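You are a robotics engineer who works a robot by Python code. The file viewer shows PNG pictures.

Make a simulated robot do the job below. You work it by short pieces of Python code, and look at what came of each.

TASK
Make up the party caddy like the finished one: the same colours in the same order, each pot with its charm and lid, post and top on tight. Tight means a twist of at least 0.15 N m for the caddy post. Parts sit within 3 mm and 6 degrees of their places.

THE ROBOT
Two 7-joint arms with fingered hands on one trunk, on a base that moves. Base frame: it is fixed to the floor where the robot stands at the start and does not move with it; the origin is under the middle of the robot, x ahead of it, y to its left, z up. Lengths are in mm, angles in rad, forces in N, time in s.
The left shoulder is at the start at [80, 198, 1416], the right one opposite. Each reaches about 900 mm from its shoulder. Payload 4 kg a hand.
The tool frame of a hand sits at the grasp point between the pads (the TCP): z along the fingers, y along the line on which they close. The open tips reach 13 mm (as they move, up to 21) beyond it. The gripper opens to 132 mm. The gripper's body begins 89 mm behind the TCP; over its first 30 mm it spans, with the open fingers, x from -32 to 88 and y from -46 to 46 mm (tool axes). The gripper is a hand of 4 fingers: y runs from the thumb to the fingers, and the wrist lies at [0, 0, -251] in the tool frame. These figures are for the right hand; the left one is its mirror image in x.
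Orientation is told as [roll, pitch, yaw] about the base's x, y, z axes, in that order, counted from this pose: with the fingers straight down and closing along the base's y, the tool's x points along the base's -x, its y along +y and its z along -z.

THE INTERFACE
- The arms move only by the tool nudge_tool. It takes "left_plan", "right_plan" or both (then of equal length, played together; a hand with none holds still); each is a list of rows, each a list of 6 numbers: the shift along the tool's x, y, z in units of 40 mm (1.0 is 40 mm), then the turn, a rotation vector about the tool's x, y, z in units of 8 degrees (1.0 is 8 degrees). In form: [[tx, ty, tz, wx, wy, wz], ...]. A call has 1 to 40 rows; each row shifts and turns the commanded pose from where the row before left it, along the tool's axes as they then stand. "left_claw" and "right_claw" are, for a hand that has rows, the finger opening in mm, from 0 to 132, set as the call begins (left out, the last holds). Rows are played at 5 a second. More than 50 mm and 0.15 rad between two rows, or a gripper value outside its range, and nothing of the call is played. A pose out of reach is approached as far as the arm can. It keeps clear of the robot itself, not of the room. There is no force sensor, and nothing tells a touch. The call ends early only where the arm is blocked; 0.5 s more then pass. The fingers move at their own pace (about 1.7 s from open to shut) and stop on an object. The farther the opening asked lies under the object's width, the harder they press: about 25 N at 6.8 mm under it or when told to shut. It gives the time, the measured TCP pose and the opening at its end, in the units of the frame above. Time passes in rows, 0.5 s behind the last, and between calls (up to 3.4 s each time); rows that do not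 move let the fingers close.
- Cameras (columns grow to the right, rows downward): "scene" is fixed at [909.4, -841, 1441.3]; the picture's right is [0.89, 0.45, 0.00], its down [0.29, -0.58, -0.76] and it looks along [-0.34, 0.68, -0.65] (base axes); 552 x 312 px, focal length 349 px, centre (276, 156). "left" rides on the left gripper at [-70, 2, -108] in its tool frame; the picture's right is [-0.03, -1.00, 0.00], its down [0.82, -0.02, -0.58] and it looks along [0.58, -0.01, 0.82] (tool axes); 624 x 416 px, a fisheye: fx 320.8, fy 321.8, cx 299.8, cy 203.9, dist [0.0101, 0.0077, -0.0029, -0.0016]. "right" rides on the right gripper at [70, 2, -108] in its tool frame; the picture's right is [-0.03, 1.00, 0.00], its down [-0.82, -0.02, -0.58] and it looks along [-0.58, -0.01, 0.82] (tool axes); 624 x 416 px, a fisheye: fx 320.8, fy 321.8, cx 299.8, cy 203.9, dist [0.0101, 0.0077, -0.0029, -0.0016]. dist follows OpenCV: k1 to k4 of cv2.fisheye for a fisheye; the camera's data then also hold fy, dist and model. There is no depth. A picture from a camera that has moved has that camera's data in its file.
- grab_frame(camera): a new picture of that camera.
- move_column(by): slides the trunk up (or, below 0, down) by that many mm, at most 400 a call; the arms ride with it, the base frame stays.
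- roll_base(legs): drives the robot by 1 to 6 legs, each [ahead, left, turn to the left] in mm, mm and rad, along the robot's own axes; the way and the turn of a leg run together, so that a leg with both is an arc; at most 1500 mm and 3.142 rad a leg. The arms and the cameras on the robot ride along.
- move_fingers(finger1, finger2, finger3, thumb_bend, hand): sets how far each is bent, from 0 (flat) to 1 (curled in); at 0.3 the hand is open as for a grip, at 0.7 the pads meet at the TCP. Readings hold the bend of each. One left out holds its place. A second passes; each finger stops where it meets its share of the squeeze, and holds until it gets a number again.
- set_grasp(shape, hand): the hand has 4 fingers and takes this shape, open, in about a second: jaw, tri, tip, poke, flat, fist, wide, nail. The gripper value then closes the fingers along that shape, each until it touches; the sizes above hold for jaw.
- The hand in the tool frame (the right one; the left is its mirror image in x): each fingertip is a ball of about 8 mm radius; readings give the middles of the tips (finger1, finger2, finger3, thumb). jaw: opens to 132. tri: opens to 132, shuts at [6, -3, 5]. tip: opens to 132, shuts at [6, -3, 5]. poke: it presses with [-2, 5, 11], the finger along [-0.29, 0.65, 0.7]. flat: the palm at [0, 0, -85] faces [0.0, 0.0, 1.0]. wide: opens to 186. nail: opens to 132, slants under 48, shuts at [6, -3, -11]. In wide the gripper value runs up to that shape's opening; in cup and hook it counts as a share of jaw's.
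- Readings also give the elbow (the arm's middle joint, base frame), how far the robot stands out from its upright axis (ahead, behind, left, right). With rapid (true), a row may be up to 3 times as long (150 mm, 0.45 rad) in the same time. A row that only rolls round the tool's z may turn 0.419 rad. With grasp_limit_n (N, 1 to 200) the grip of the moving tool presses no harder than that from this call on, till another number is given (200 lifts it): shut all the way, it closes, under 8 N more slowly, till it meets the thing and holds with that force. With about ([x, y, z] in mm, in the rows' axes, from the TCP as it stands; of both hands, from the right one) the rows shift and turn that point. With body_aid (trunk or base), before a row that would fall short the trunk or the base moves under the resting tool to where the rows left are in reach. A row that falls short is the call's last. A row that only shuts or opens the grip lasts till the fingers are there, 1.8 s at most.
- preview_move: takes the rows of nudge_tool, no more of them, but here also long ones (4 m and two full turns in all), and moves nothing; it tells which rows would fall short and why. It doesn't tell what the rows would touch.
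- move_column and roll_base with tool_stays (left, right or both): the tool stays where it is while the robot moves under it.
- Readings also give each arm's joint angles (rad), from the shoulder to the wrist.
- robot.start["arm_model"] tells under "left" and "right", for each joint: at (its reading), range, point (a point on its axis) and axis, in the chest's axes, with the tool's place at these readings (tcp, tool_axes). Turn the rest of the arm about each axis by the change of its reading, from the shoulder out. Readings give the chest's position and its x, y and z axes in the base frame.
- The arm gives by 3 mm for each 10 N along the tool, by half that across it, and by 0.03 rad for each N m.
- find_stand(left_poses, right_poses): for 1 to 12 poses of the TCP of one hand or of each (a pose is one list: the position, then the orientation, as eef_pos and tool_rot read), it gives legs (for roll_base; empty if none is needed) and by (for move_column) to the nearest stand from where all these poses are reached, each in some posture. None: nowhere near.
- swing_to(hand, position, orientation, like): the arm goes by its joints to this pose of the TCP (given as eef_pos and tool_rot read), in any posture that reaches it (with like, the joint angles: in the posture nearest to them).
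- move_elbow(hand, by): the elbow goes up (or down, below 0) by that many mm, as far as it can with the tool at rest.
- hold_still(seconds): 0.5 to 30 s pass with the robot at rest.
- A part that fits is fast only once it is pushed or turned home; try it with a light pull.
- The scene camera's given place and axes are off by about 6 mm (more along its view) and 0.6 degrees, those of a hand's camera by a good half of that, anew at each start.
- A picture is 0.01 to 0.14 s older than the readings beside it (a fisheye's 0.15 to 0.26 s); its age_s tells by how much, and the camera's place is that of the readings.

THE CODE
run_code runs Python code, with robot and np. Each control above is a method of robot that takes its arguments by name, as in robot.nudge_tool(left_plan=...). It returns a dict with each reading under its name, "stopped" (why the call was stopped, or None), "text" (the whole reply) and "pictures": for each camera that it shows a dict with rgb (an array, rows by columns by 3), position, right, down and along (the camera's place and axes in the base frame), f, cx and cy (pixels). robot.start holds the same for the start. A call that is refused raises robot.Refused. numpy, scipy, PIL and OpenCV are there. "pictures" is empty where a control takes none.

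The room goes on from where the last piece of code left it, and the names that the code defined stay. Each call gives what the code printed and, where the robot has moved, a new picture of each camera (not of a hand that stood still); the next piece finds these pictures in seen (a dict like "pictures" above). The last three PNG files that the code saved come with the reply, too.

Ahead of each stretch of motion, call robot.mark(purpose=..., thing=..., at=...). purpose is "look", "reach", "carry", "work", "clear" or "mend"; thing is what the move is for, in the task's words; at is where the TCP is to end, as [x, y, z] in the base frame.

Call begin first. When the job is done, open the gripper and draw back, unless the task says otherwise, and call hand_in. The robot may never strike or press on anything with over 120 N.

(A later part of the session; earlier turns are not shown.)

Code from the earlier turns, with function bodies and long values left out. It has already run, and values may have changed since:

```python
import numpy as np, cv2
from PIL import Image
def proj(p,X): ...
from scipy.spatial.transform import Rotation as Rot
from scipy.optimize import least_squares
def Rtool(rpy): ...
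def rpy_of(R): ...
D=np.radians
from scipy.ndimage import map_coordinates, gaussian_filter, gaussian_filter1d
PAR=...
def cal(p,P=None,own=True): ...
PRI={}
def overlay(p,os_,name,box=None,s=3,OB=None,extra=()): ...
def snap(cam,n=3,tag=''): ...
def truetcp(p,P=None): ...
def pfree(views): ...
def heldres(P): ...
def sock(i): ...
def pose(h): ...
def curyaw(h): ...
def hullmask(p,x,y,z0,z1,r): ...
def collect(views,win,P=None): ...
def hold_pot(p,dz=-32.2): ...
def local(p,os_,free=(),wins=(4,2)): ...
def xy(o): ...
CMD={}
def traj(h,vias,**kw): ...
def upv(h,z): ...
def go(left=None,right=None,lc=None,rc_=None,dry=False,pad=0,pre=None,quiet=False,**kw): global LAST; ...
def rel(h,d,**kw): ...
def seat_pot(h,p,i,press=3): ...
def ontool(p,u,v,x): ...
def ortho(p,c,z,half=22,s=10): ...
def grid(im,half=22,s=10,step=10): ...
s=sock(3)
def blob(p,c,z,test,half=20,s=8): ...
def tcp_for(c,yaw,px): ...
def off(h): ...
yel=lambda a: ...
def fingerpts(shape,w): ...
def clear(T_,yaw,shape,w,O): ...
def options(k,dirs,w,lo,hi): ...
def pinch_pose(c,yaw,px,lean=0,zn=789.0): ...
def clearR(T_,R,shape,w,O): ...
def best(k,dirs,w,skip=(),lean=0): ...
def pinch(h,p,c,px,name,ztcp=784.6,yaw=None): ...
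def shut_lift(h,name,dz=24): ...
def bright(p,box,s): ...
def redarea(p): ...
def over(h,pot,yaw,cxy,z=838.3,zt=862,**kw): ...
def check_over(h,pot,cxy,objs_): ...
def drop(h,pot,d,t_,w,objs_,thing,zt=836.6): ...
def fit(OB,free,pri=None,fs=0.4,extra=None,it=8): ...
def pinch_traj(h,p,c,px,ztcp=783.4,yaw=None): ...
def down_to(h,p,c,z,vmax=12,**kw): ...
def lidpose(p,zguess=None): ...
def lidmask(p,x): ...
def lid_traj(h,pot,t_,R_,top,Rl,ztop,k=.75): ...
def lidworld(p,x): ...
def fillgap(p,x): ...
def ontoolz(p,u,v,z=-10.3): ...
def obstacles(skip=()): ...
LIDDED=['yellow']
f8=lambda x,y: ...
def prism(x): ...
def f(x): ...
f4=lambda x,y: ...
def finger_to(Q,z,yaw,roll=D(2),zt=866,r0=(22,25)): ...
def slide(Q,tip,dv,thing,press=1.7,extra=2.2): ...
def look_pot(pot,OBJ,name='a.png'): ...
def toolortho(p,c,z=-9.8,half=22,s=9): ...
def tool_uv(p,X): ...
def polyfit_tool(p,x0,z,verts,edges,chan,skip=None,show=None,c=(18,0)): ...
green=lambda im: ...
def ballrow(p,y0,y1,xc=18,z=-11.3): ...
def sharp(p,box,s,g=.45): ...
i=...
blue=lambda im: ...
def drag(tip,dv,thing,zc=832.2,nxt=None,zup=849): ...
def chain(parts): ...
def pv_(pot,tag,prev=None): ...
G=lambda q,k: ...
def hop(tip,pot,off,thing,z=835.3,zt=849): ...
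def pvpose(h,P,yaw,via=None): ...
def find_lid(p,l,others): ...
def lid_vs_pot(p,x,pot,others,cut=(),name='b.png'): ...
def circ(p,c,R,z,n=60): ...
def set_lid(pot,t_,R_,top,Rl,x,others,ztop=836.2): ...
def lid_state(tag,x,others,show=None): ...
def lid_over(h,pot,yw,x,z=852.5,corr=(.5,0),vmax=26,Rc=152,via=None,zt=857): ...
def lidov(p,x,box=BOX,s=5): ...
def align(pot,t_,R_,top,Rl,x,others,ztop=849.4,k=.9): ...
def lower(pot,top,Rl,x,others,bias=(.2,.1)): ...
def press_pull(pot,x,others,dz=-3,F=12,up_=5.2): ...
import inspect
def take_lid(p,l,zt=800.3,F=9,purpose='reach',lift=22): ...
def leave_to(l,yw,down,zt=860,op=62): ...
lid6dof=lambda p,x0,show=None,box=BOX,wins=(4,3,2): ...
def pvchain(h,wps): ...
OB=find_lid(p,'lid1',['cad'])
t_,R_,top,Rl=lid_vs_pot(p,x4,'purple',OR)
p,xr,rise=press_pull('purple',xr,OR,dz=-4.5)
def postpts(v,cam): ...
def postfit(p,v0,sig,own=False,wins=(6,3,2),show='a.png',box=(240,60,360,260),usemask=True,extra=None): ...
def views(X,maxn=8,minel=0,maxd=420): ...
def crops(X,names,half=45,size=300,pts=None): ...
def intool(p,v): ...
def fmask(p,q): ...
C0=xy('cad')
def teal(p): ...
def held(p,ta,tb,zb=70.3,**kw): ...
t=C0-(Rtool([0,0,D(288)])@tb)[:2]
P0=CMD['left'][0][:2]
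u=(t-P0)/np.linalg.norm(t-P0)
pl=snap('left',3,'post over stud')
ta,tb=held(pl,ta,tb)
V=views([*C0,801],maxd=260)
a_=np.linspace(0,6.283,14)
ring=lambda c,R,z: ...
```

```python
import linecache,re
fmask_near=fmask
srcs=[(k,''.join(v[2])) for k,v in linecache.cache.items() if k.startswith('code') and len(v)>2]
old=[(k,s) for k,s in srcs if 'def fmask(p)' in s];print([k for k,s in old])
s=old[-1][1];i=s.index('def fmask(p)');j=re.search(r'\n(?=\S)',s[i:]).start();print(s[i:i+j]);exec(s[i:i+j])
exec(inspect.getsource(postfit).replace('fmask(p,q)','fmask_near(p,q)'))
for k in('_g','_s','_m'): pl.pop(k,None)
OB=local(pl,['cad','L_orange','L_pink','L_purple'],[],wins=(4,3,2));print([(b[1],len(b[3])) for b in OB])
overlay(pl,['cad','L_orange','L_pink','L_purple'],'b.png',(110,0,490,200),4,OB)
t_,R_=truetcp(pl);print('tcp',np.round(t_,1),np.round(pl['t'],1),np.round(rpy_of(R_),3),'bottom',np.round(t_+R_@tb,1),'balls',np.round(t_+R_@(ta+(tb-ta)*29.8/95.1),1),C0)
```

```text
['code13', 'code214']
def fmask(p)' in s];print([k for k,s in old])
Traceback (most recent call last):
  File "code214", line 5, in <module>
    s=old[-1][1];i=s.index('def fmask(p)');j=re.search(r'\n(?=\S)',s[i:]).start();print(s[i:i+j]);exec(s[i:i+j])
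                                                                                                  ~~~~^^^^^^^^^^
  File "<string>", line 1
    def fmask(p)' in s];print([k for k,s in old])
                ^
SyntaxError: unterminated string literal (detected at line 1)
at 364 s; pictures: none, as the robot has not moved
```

```python
s=old[0][1];i=s.index('def fmask(p)');j=re.search(r'\n(?=\S)',s[i:]).start();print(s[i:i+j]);exec(s[i:i+j])
_ps=inspect.getsource(postfit).replace('fmask(p,q)','fmask_near(p,q)');exec(_ps)
for k in('_g','_s','_m'): pl.pop(k,None)
OB=local(pl,['cad','L_orange','L_pink','L_purple'],[],wins=(4,3,2));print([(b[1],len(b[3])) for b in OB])
overlay(pl,['cad','L_orange','L_pink','L_purple'],'b.png',(110,0,490,200),4,OB)
t_,R_=truetcp(pl);print('tcp',np.round(t_,1),np.round(pl['t'],1),np.round(rpy_of(R_),3),'bottom',np.round(t_+R_@tb,1),'balls',np.round(t_+R_@(ta+(tb-ta)*29.8/95.1),1),C0)
```

```text
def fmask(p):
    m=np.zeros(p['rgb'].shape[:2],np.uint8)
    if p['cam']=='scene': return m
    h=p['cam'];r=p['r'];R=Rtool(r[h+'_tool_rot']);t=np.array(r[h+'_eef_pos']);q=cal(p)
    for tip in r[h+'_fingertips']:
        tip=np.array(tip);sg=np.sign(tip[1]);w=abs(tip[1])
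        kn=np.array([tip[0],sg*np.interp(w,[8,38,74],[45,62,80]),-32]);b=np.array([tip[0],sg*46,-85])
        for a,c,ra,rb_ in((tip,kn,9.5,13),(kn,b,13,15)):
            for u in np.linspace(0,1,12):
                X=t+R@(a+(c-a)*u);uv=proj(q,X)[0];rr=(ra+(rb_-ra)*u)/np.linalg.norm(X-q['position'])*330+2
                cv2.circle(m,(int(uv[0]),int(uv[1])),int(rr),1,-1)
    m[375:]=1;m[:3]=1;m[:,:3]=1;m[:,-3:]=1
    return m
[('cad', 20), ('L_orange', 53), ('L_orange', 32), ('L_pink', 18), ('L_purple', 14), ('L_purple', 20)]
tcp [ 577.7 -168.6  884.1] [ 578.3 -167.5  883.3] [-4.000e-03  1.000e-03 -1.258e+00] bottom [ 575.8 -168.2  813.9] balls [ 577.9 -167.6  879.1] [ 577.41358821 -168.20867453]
at 364 s; pictures: b.png
```

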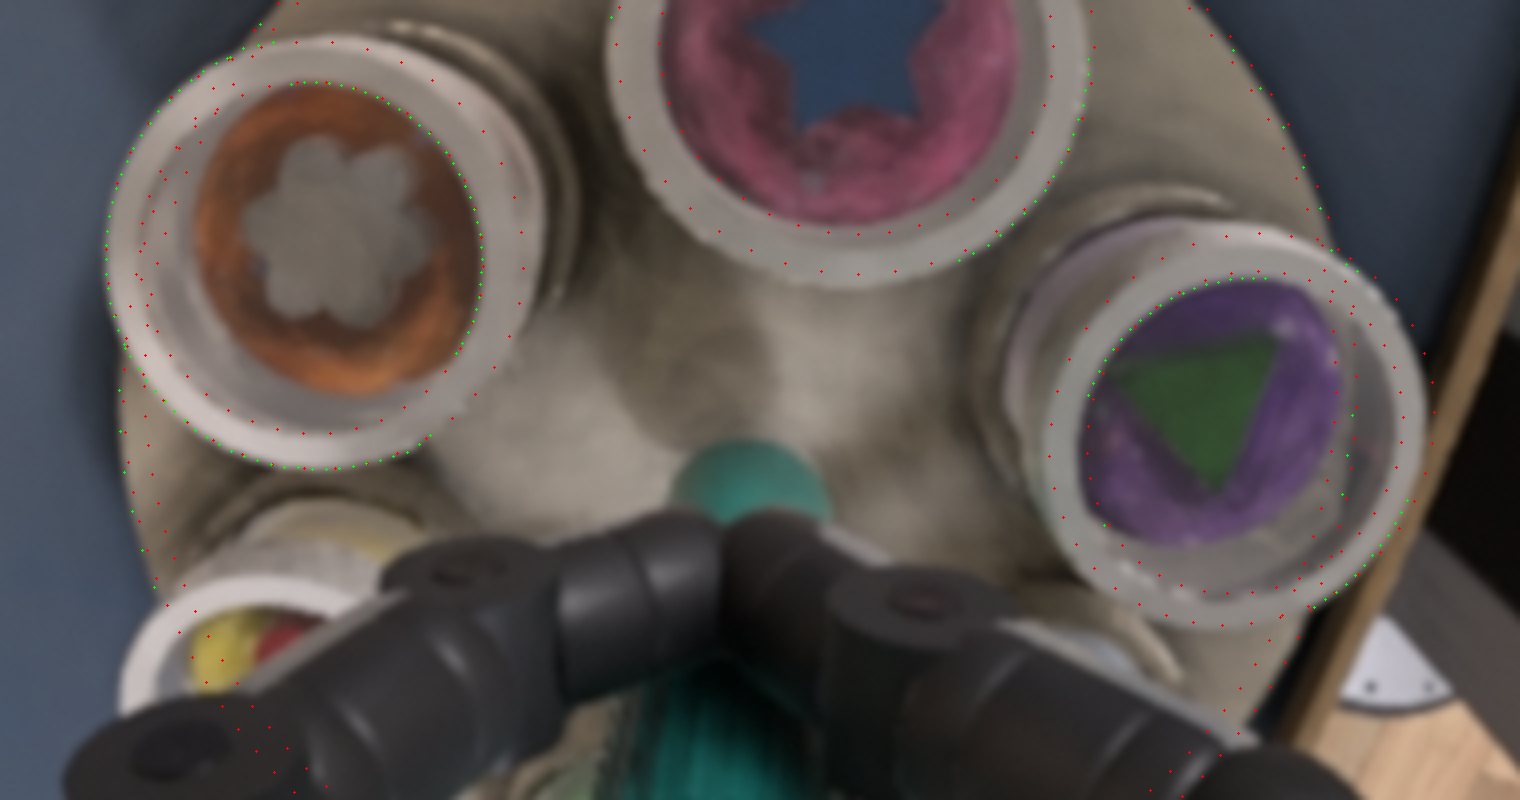

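```python
def ringfit(p,c0,R=27.15,own=True,arc=None,win=5,zs=3):
    q=cal(p,own=own);g=p['rgb'].astype(float).mean(2);m=fmask(p);c=np.array(c0,float)
    for w in(win,2.5,2):
        a=np.linspace(0,2*np.pi,120,endpoint=False);cam=q['position'];face=np.cos(a)*(cam[0]-c[0])+np.sin(a)*(cam[1]-c[1])-R;a=a[face<-2]
        P=lambda c,a:proj(q,np.c_[c[0]+R*np.cos(a),c[1]+R*np.sin(a),np.full(len(a),c[2]-.4)])
        uv=P(c,a);tg=P(c,a+.01)-uv;tg/=np.linalg.norm(tg,axis=1)[:,None];N=np.c_[tg[:,1],-tg[:,0]];s=np.arange(-w-3,w+3.01,.25);ob=[]
        for i in range(len(a)):
            if not(4<uv[i,0]<619 and 4<uv[i,1]<411) or m[int(uv[i,1]),int(uv[i,0])]: continue
            pr=np.mean([map_coordinates(g,[uv[i,1]+s*N[i,1]+j*tg[i,1],uv[i,0]+s*N[i,0]+j*tg[i,0]],order=1) for j in(-1,0,1)],0)
            e=abs(gaussian_filter1d(pr,2.5,order=1)*4);seg=e[12:-12];j=np.argmax(seg)
            if j in(0,len(seg)-1) or seg[j]<3: continue
            j+=12;ob.append((a[i],*(uv[i]+(s[j]+.125*(e[j-1]-e[j+1])/(e[j-1]-2*e[j]+e[j+1]))*N[i]),*N[i]))
        ob=np.array(ob)
        r_=least_squares(lambda c:np.r_[((P(c,ob[:,0])-ob[:,1:3])*ob[:,3:]).sum(1),(c[2]-c0[2])/zs],c,loss='soft_l1',f_scale=.3);c=r_.x
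    return np.round(c,1),len(ob),round(float(np.median(abs(r_.fun))),2)
for n in ['orange','pink','purple']: print(n,np.round(xy('P_'+n),1),ringfit(pl,[*xy('P_'+n),838.6]),ringfit(pl,[*xy('P_'+n),838.6],zs=.01))
for n in ['blue','green','yellow','pink']: print(n,np.round(xy('P_'+n),1),ringfit(p,[*xy('P_'+n),838.6]))
```

```text
orange [ 642.2 -193.9] (array([ 641.9, -194.2,  840.2]), 77, 0.17) (array([ 642.5, -193.5,  838.6]), 77, 0.17)
pink [ 587.2 -238. ] (array([ 587.8, -236.4,  841.2]), 69, 0.15) (array([ 587.4, -235.8,  838.6]), 69, 0.38)
purple [ 521.9 -212.2] (array([ 526.8, -211.6,  845.1]), 44, 0.1) (array([ 522.5, -211.2,  838.6]), 44, 0.24)
blue [ 513.  -141.3] (array([ 512.5, -141.4,  840.6]), 55, 0.2)
green [567.7 -99.5] (array([568.4, -99.2, 839.5]), 55, 0.08)
yellow [ 631.3 -124.9] (array([ 632.4, -125.5,  839.1]), 52, 0.06)
pink [ 587.2 -238. ] (array([ 587.3, -237.6,  839.3]), 51, 0.07)
at 364 s; pictures: none, as the robot has not moved
```

```python
def cadfit(p,win=4,zl=839.2,wl=.35,show='b.png',box=(110,0,490,200),sc=4,free_c=False):
    """shift/turn of the caddy as seen in p (camera from readings); returns dx,dy,dz,dphi"""
    q=cal(p,own=False);g=p['rgb'].astype(float).mean(2);m=fmask(p).copy();cam=q['position'];C=xy('cad')
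    tl=teal(p);m|=cv2.dilate((cv2.GaussianBlur(p['rgb'][...,1].astype(float)*.75+p['rgb'][...,2]*.25-p['rgb'][...,0],(0,0),1)>28).astype(np.uint8),np.ones((7,7),np.uint8))*np.uint8(0)
    soc=[C+70.1*np.array([np.cos(D(97.9+60*i)),np.sin(D(97.9+60*i))]) for i in range(6)];pots=[xy('P_'+n) for n in LIDDED]
    mp=np.zeros(g.shape,np.uint8)
    for c in pots:
        cv2.fillConvexPoly(mp,cv2.convexHull(np.vstack([circ(p,c,28.5,839),circ(p,c,28.5,827),circ(p,c,25.2,809.6)]).round().astype(np.int32)),1)
    cs=[(C,PAR['plR'],796,'far',1,1),(C,PAR['plR'],787.4,'near',1,1)]+[(c,27.15,zl-.4,'far',wl,0) for c in pots]
    def P(x,c,a):
        X=np.c_[c[0][0]+c[1]*np.cos(a),c[0][1]+c[1]*np.sin(a)]-C;cs_,sn=np.cos(D(x[3])),np.sin(D(x[3]))
        return proj(q,np.c_[C[0]+x[0]+cs_*X[:,0]-sn*X[:,1],C[1]+x[1]+sn*X[:,0]+cs_*X[:,1],np.full(len(a),c[2]+x[2])])
    x=np.zeros(4) if '_cx' not in p else p['_cx'].copy()
    for w in(win,3,2.5):
        OB=[]
        for c in cs:
            a=np.linspace(0,2*np.pi,360 if c[1]>50 else 70,endpoint=False);face=np.cos(a)*(cam[0]-c[0][0])+np.sin(a)*(cam[1]-c[0][1])-c[1];a=a[face<-2] if c[3]=='far' else a[face>4]
            if len(a)<2: continue
            uv=P(x,c,a);tg=P(x,c,a+.01)-uv;tg/=np.linalg.norm(tg,axis=1)[:,None];N=np.c_[tg[:,1],-tg[:,0]];s=np.arange(-w-3,w+3.01,.25);ob=[]
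            for i in range(len(a)):
                if not(4<uv[i,0]<619 and 4<uv[i,1]<411) or m[int(uv[i,1]),int(uv[i,0])] or(c[5] and mp[int(uv[i,1]),int(uv[i,0])]): continue
                pr=np.mean([map_coordinates(g,[uv[i,1]+s*N[i,1]+j*tg[i,1],uv[i,0]+s*N[i,0]+j*tg[i,0]],order=1) for j in(-1,0,1)],0)
                e=abs(gaussian_filter1d(pr,2.5,order=1)*4);seg=e[12:-12];j=np.argmax(seg)
                if j in(0,len(seg)-1) or seg[j]<3: continue
                j+=12;ob.append((a[i],*(uv[i]+(s[j]+.125*(e[j-1]-e[j+1])/(e[j-1]-2*e[j]+e[j+1]))*N[i]),*N[i]))
            if len(ob)>3: OB.append((c,np.array(ob)))
        r_=least_squares(lambda x:np.r_[np.concatenate([((P(x,c,o[:,0])-o[:,1:3])*o[:,3:]).sum(1)*c[4] for c,o in OB]),x[2]*1.0,x[3]*.05],x,loss='soft_l1',f_scale=.3);x=r_.x
    if show:
        im=bright(p,box,sc);tf=lambda uv:((uv-box[:2]+.5)*sc-.5).round().astype(int)
        for c,o in OB:
            for u in tf(P(x,c,np.linspace(0,6.283,150 if c[1]>50 else 50))): cv2.circle(im,tuple(map(int,u)),1,(255,0,0),-1)
            for u in tf(o[:,1:3]): cv2.circle(im,tuple(map(int,u)),1,(0,255,0),-1)
        for c in soc:
            for u in tf(P(x,(c,28.6,809.6),np.linspace(0,6.283,50))): cv2.circle(im,tuple(map(int,u)),1,(0,0,255),-1)
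        Image.fromarray(im).save(show)
    print('caddy seen at',np.round(C+x[:2],1),'dz %.1f turn %.1f'%(x[2],x[3]),'n',[len(o) for c,o in OB]);return x
for wl in(.05,1,.35): x=cadfit(pl,wl=wl)
print('bottom',np.round(pl['t']+pl['R']@tb,1))
```

```text
caddy seen at [ 578.5 -165.9] dz -0.2 turn -0.4 n [49, 8, 21, 36, 44, 24]
caddy seen at [ 578.7 -166. ] dz -0.8 turn -0.6 n [50, 4, 20, 28, 45, 26]
caddy seen at [ 578.7 -166.1] dz -0.6 turn -0.5 n [49, 5, 20, 31, 45, 26]
bottom [ 576.5 -167.   813. ]
at 364 s; pictures: b.png
```

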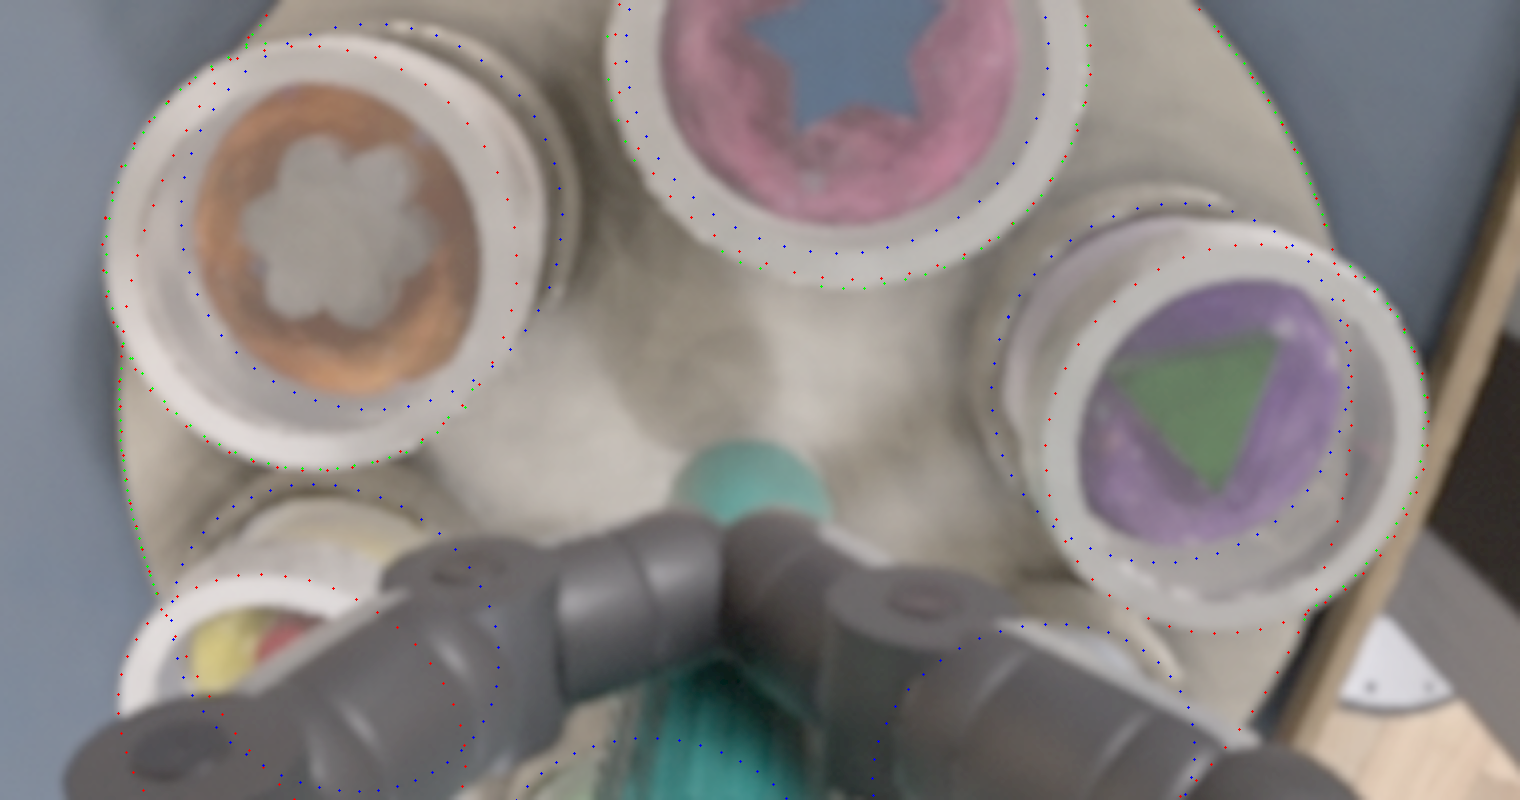

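```python
ta=np.array([.9,1.3,-24.8]);tb=np.array([.7,-1.3,70.3]);tm=ta+(tb-ta)*29.8/95.1
axl=(tb-ta)/np.linalg.norm(tb-ta)
Rm=pl['R'];dR=Rot.from_rotvec(np.cross(Rm@axl,[0,0,-1])).as_matrix()
e=rpy_of(dR@Rtool(CMD['left'][1]));e[2]+=2*np.pi*np.round((CMD['left'][1][2]-e[2])/(2*np.pi));print(e)
Cs=C0+x[:2]
Tn=np.r_[Cs,810.5]-dR@Rm@tb;d=Tn-pl['t'];print('shift',d)
T1=CMD['left'][0]+d
robot.mark(purpose='carry',thing='post',at=[float(T1[0]),float(T1[1]),875])
go(left=traj('left',[T1],yaw=e[2],tilt=e[:2],vmax=2,acc=3))
pl=snap('left',3,'post aligned');ta2,tb2=held(pl,ta,tb);x=cadfit(pl);print('bottom',np.round(pl['t']+pl['R']@tb2,1),'top',np.round(pl['t']+pl['R']@ta2,1))
```

```text
[3.07561734e-02 9.05319771e-04 5.02656217e+00]
shift [ 0.02409297  0.38582204 -2.4635431 ]
2 rows; err {'left': [0.1, -0.7, 0.3]}
left [578.8, -168.7, 881.8] [0.033, 0.001, -1.262] w 0.4 tips [[-18.4, 5.8, 5.7], [18.1, 5.5, 3.5], [18.4, -5.3, 3.7], [-18.9, -3.9, 3.6]] q [-0.634, -0.234, 1.007, 1.285, 1.909, 2.761, 2.745]
t 364.9 chest z 1281.7 stopped None
post top [ 578.8 -167.7  906.6] bottom [ 579.4 -167.5  811.5] R 12.66 L 95.1 n [20  1  5 32 10] res 0.28
in tool: top [  0.9   1.3 -24.8] at balls [0.8 0.5 5. ] bottom [ 0.8 -1.3 70.3]
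caddy seen at [ 579.5 -167.8] dz 0.7 turn -0.7 n [51, 8, 20, 39, 44, 24]
bottom [ 579.4 -167.5  811.5] top [ 578.8 -167.7  906.6]
at 365 s; pictures: scene, a.png, b.png
```

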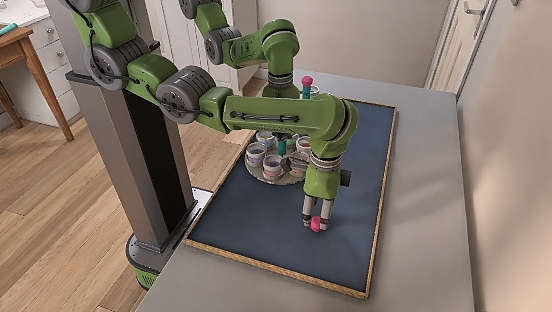

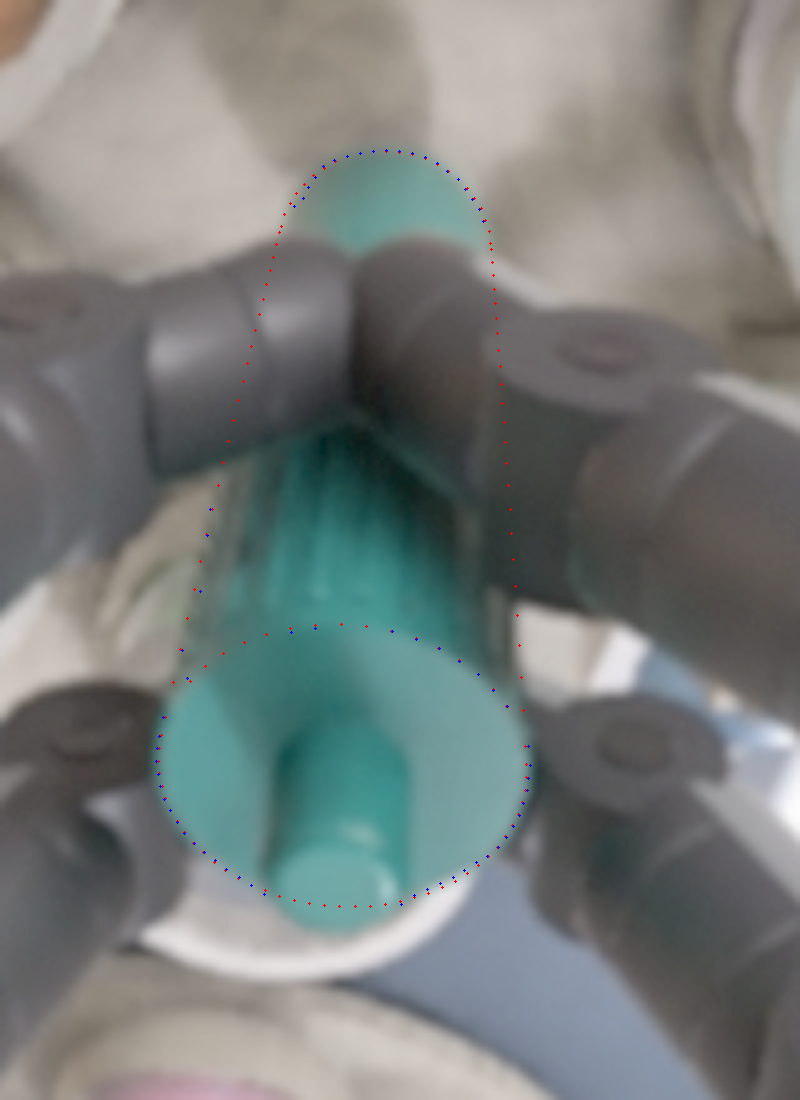

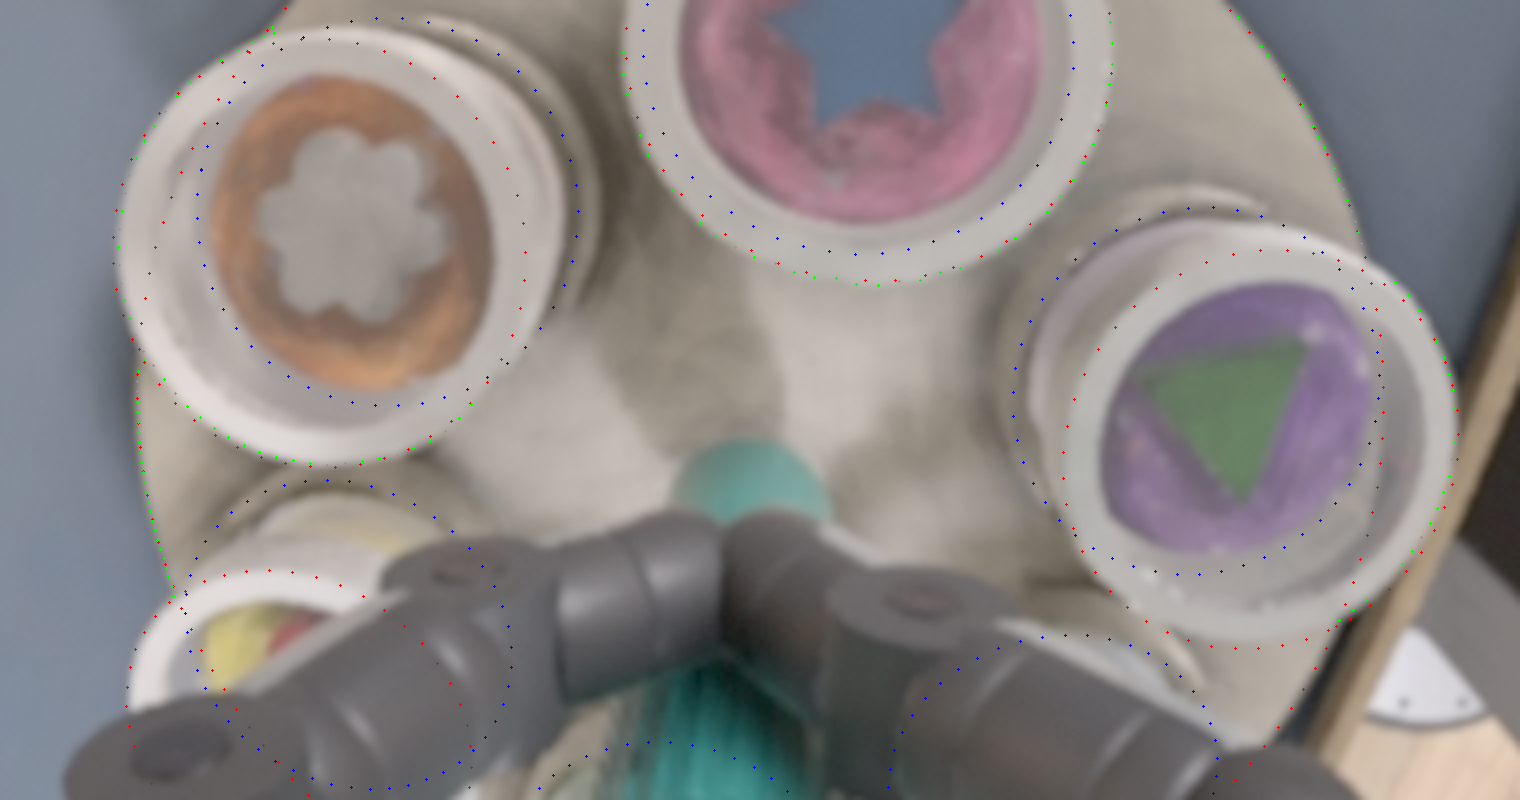

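```python
def poststate(tag,show='a.png'):
    global ta2,tb2
    p=snap('left',3,tag);A=p['t']+p['R']@ta2;B=p['t']+p['R']@tb2
    v=postfit(p,[*A,*(B-A)[:2],12.66,95.1],[5,5,5,5,5,.01,.05],box=(220,80,380,300),show=show,extra=lambda v:[((p['R'].T@(v[:3]-p['t']))[0]-.9)*8]);ta2,tb2=intool(p,v)
    x=cadfit(p,show='b.png',box=(90,0,510,300),sc=3);print('tcp',np.round(p['t'],1),'cmd',np.round(CMD['left'][0],1),'foot above plate %.1f'%((p['t']+p['R']@tb2)[2]-796-x[2]),p['r']['left_fingertips']);return p
robot.mark(purpose='carry',thing='post',at=[float(T1[0]),float(T1[1]),872])
go(left=rel('left',[0,0,-10],vmax=3.5,acc=3))
pl=poststate('post on stud')
```

```text
3 rows; err {'left': [-0.2, -0.6, -1.0]}
left [578.5, -168.6, 870.5] [0.033, 0.002, -1.258] w 0.4 tips [[-18.4, 5.8, 5.7], [18.1, 5.5, 3.5], [18.4, -5.3, 3.7], [-18.9, -3.9, 3.6]] q [-0.634, -0.215, 0.937, 1.321, 1.943, 2.723, 2.782]
t 365.9 chest z 1281.7 stopped None
post top [ 579.  -166.6  895.2] bottom [ 577.7 -166.7  800.2] R 12.66 L 95.1 n [17  1  6 33  9] res 0.33
in tool: top [  0.9   2.  -24.7] at balls [0.9 0.6 5. ] bottom [ 1.  -2.4 70.3]
caddy seen at [ 577.9 -167.6] dz -0.9 turn -0.6 n [42, 26, 27, 44, 20]
tcp [ 578.1 -167.7  870.5] cmd [ 578.7 -168.   871.5] foot above plate 5.0 [[-18.4, 5.8, 5.7], [18.1, 5.5, 3.5], [18.4, -5.3, 3.7], [-18.9, -3.9, 3.6]]
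at 366 s; pictures: scene, left, a.png, b.png
```

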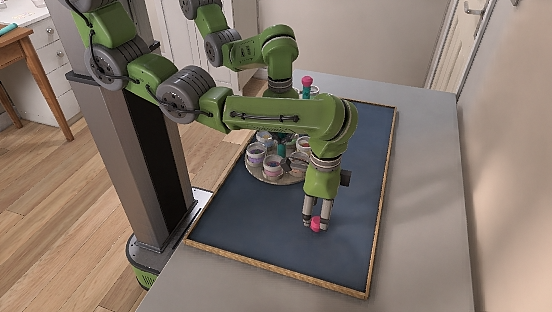

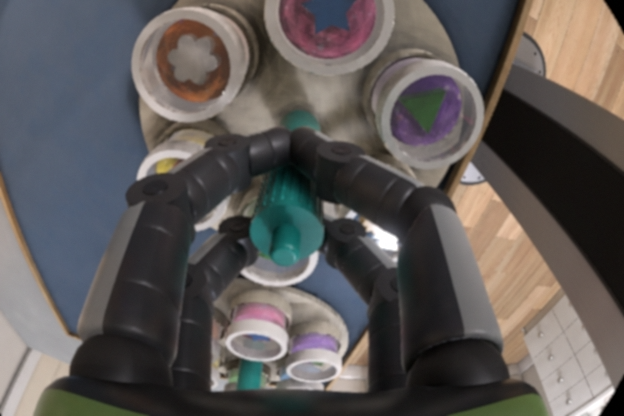

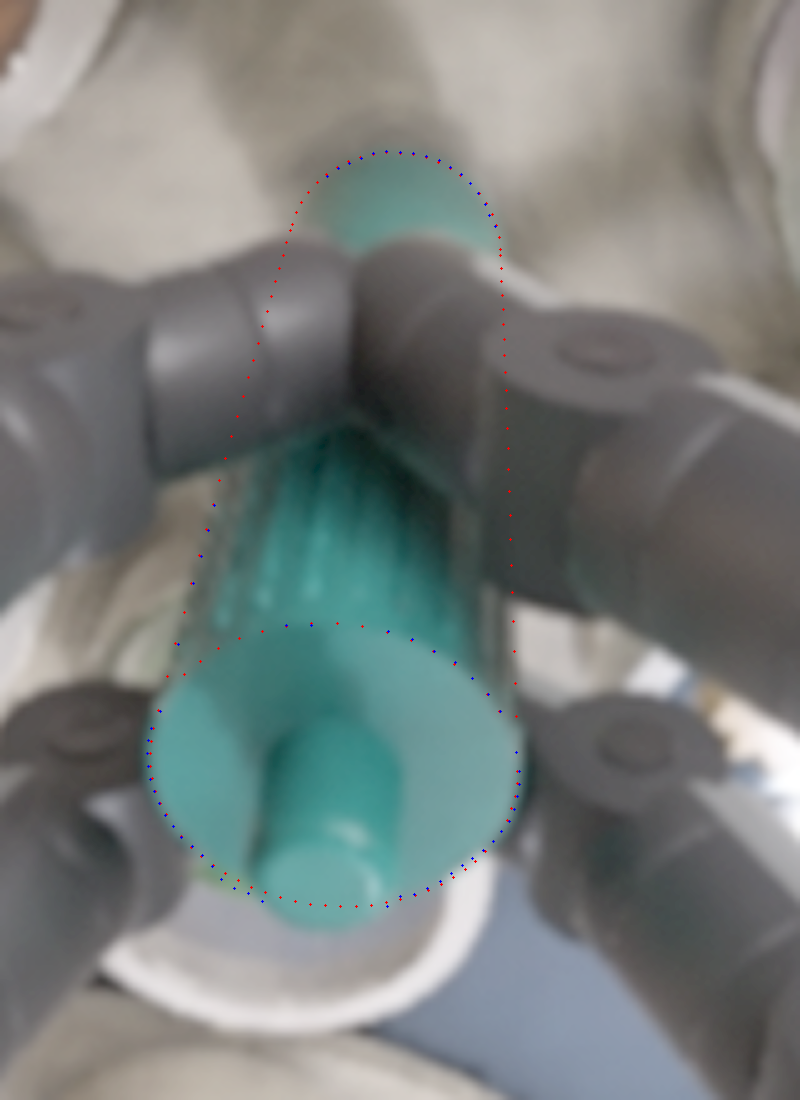

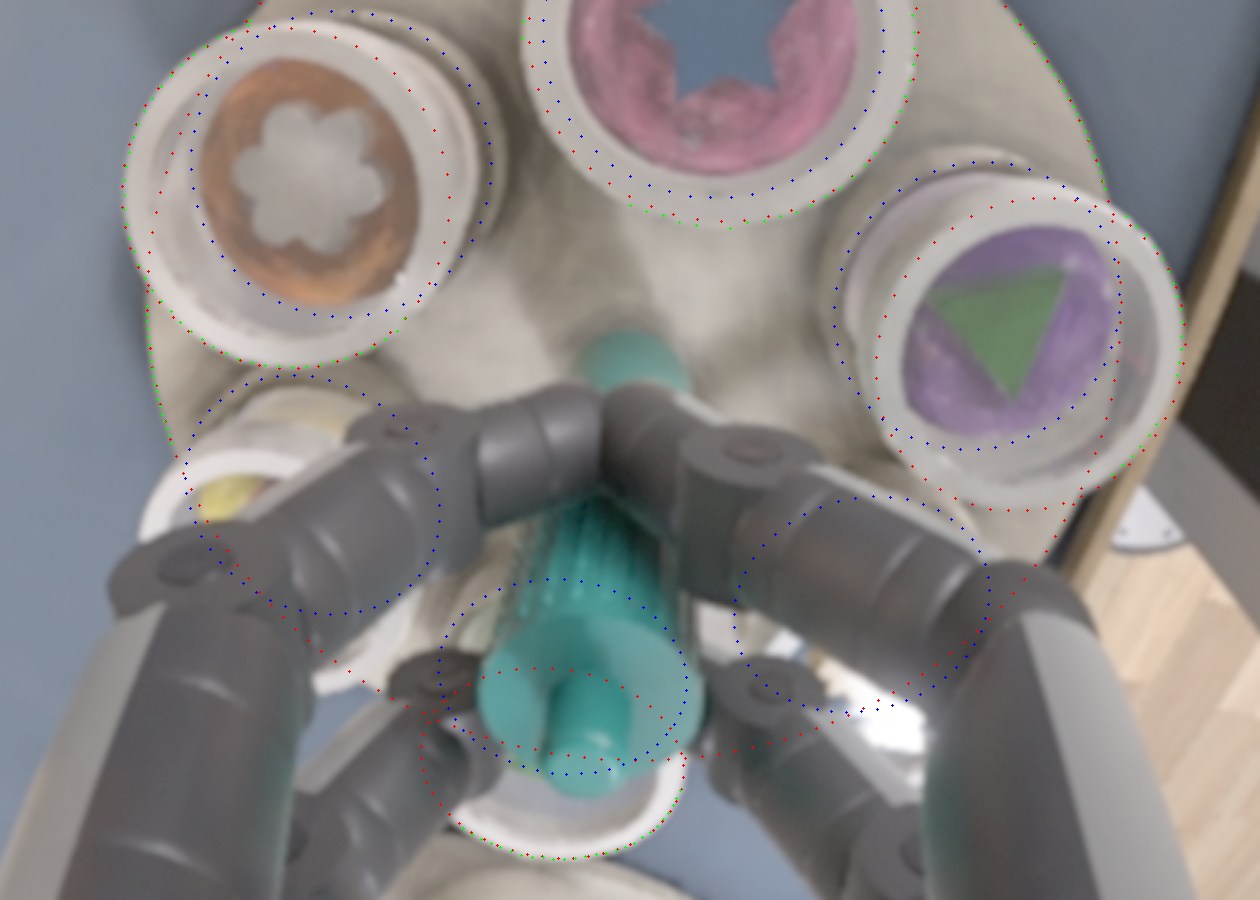

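```python
tm=np.array([.9,.5,5.]);CB=np.array([578.5,-167.4])
def screw(h,C,tm,y1,z1,pre=0,zpre=None,step=8.3):
    """turn about the vertical through C (tool point tm stays on it)"""
    P0,e0=CMD[h];ps=[(P0,e0)];z0=P0[2];c0=(P0+Rtool(e0)@tm)[:2]
    def pose_(c,z,e): o=Rtool(e)@tm;return (np.r_[c-o[:2],z],np.array(e,float))
    for u in np.linspace(0,1,pre+1)[1:]: ps.append(pose_(c0+(C-c0)*u,z0+(zpre-z0)*u,[e0[0]*(1-u),e0[1]*(1-u),e0[2]]))
    if pre: z0=zpre;c0=C
    n=int(np.ceil(abs(np.degrees(y1-e0[2]))/step))
    for u in np.linspace(0,1,n+1)[1:]: ps.append(pose_(c0+(C-c0)*min(1,u*4),z0+(z1-z0)*u,[0,0,e0[2]+(y1-e0[2])*u]))
    N=len(ps)-1
    def g(u):
        f=u*N;i=min(int(f+1e-9),N-1);w=f-i;return (ps[i][0]*(1-w)+ps[i+1][0]*w,ps[i][1]*(1-w)+ps[i+1][1]*w)
    return (N,g)
print(CMD['left'])
robot.mark(purpose='work',thing='post',at=[578.,-168.,866.])
go(left=screw('left',CB,tm,D(58),865.6,pre=2,zpre=867.3))
ta2=np.array([.9,.5,-24.8]);tb2=np.array([.9,.5,70.3])
pl=poststate('post turned 230')
```

```text
(array([ 578.65271075, -168.00855363,  871.5364569 ]), array([3.07561734e-02, 9.05319771e-04, 5.02656217e+00]))
30 rows; err {'left': [0.3, -0.8, 0.0]}
left [579.7, -167.7, 865.6] [-0.001, 0.001, 1.008] w 0.4 tips [[-18.4, 5.8, 5.7], [18.9, 3.9, 4.5], [18.4, -5.3, 3.7], [-18.9, -2.8, 3.9]] q [-0.614, -0.443, 1.515, 0.75, 2.304, 2.297, -0.909]
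t 372.3 chest z 1276.2 stopped None
code204:12: RuntimeWarning: invalid value encountered in sqrt
  T_=np.array(v[:3]);L=v[6];ax=np.array([v[3],v[4],-np.sqrt(L*L-v[3]**2-v[4]**2)])/L;R=v[5]
post top [ 578.1 -167.2  891.4] bottom [ 577.1 -168.7  796.3] R 12.66 L 95.1 n [18  2  8 13  4] res 0.29
in tool: top [  0.9   1.5 -25.9] at balls [1.5 1.5 5. ] bottom [ 2.7  1.4 69.2]
caddy seen at [ 578.7 -166.8] dz 1.5 turn 0.3 n [59, 20, 12, 6, 9]
tcp [ 579.8 -167.3  865.5] cmd [ 579.4 -166.9  865.6] foot above plate -1.2 [[-18.4, 5.8, 5.7], [18.9, 3.9, 4.5], [18.4, -5.3, 3.7], [-18.9, -2.8, 3.9]]
at 372 s; pictures: scene, left, a.png, b.png
```

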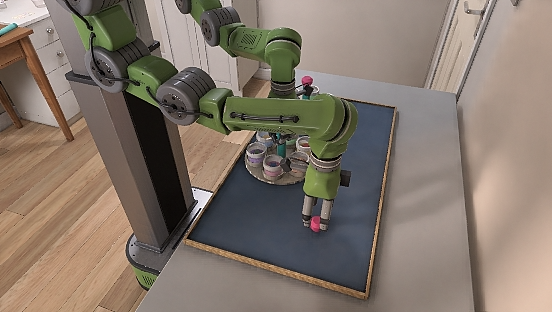

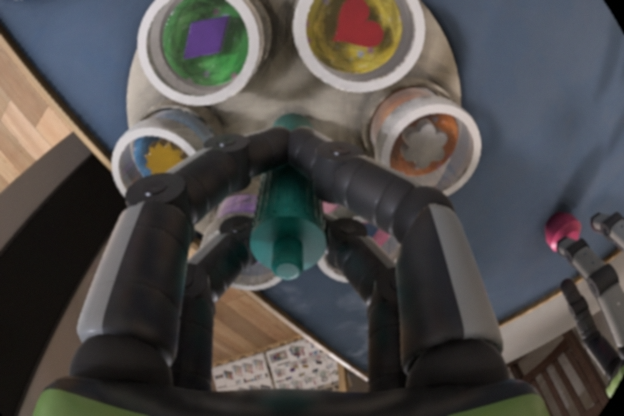

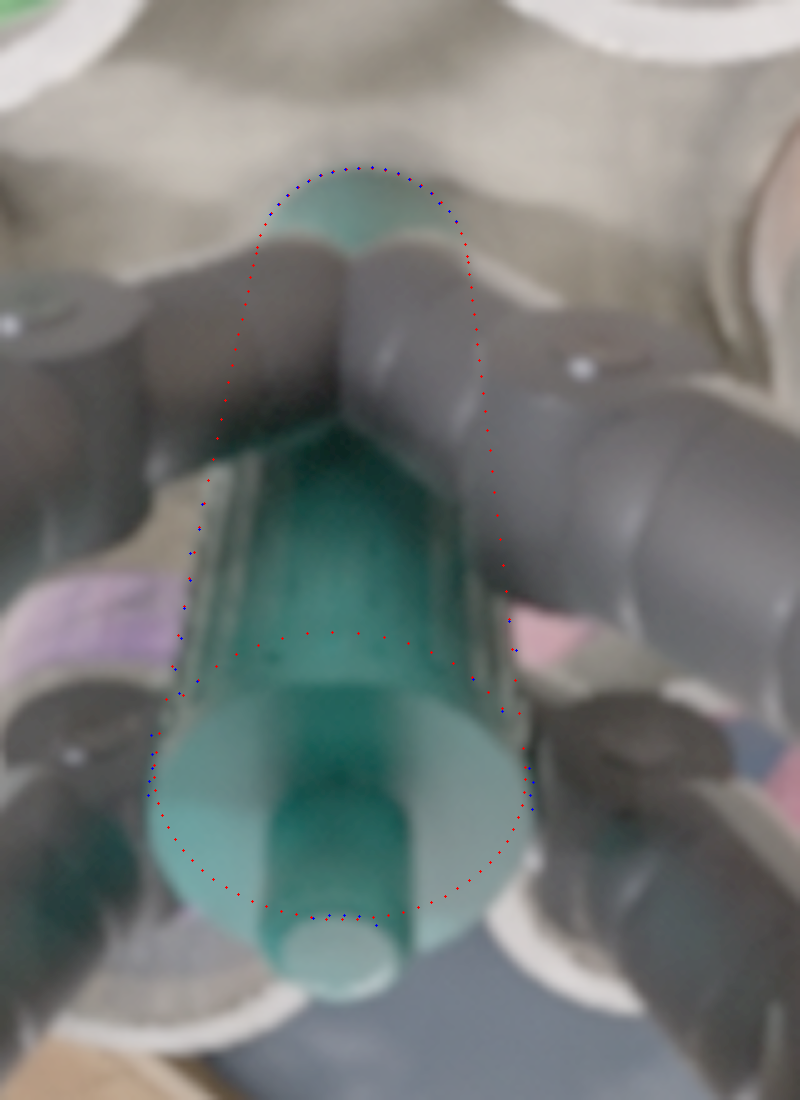

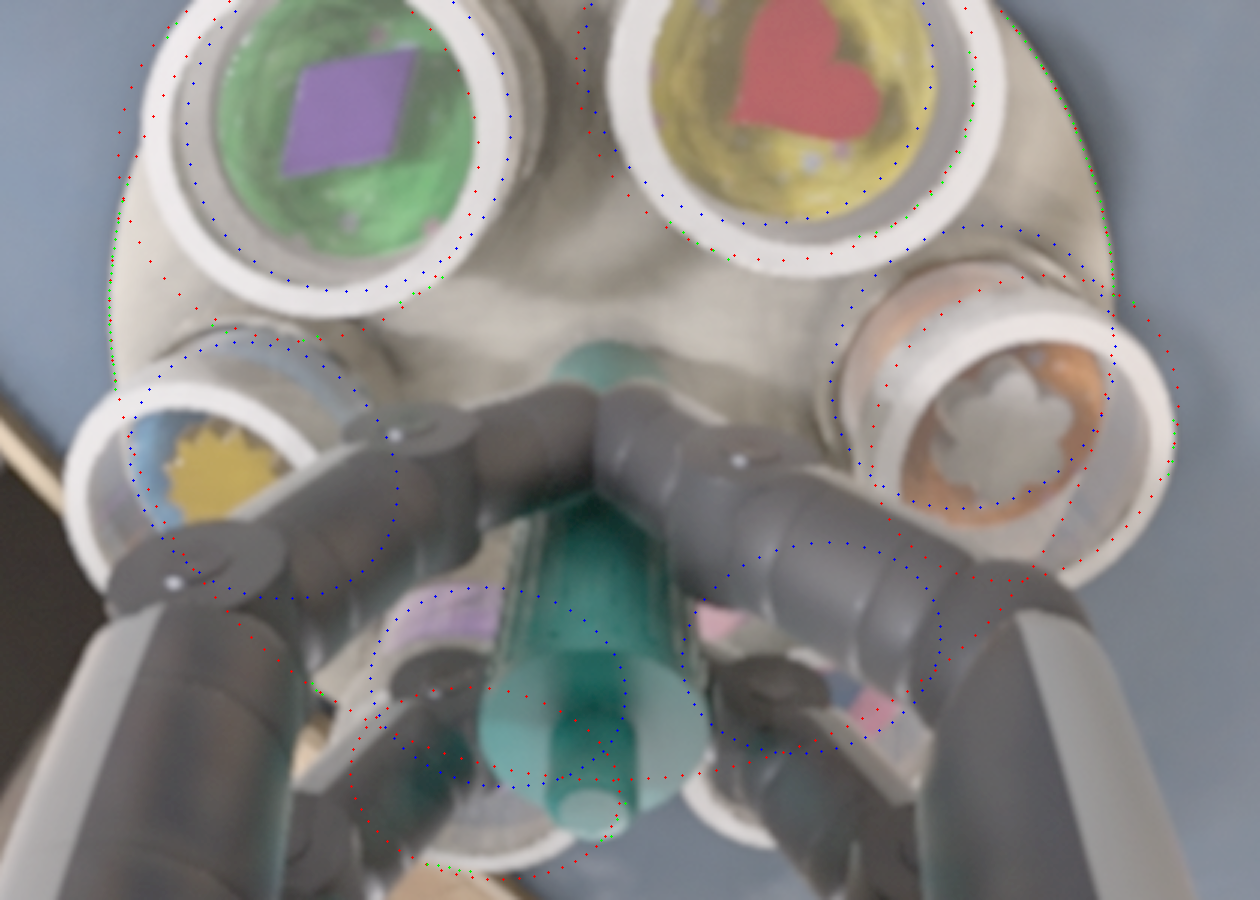

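```python
pl['_cx']=np.array([1,1,.5,-4.]);x=cadfit(pl,show='b.png',box=(90,0,510,300),sc=3)
ta2=np.array([.9,1,-29.5]);tb2=np.array([.9,1,65.6]);p=pl
for sx in(8,.3):
    A=p['t']+p['R']@ta2;B=p['t']+p['R']@tb2
    v=postfit(p,[*A,*(B-A)[:2],12.66,95.1],[5,5,5,5,5,.01,.05],box=(220,80,380,300),extra=lambda v:[((p['R'].T@(v[:3]-p['t']))[0]-.9)*sx]);intool(p,v)
sc_=snap('scene',4,'post turned');Image.fromarray(bright(sc_,(235,115,335,195),9)).save('c.png')
```

```text
caddy seen at [ 578.7 -166.8] dz 1.4 turn -4.0 n [60, 44, 35, 13, 16, 11, 17]
post top [ 578.2 -167.4  895.9] bottom [ 578.  -167.4  800.8] R 12.66 L 95.1 n [17  3  8 32 11] res 0.24
in tool: top [  1.    1.3 -30.4] at balls [1.  1.4 5. ] bottom [ 1.1  1.4 64.7]
post top [ 578.  -167.7  895.5] bottom [ 577.9 -167.5  800.4] R 12.66 L 95.1 n [17  3  8 32 11] res 0.23
in tool: top [  1.3   1.4 -30. ] at balls [1.3 1.4 5. ] bottom [ 1.2  1.4 65.1]
at 372 s; pictures: b.png, a.png, c.png
```

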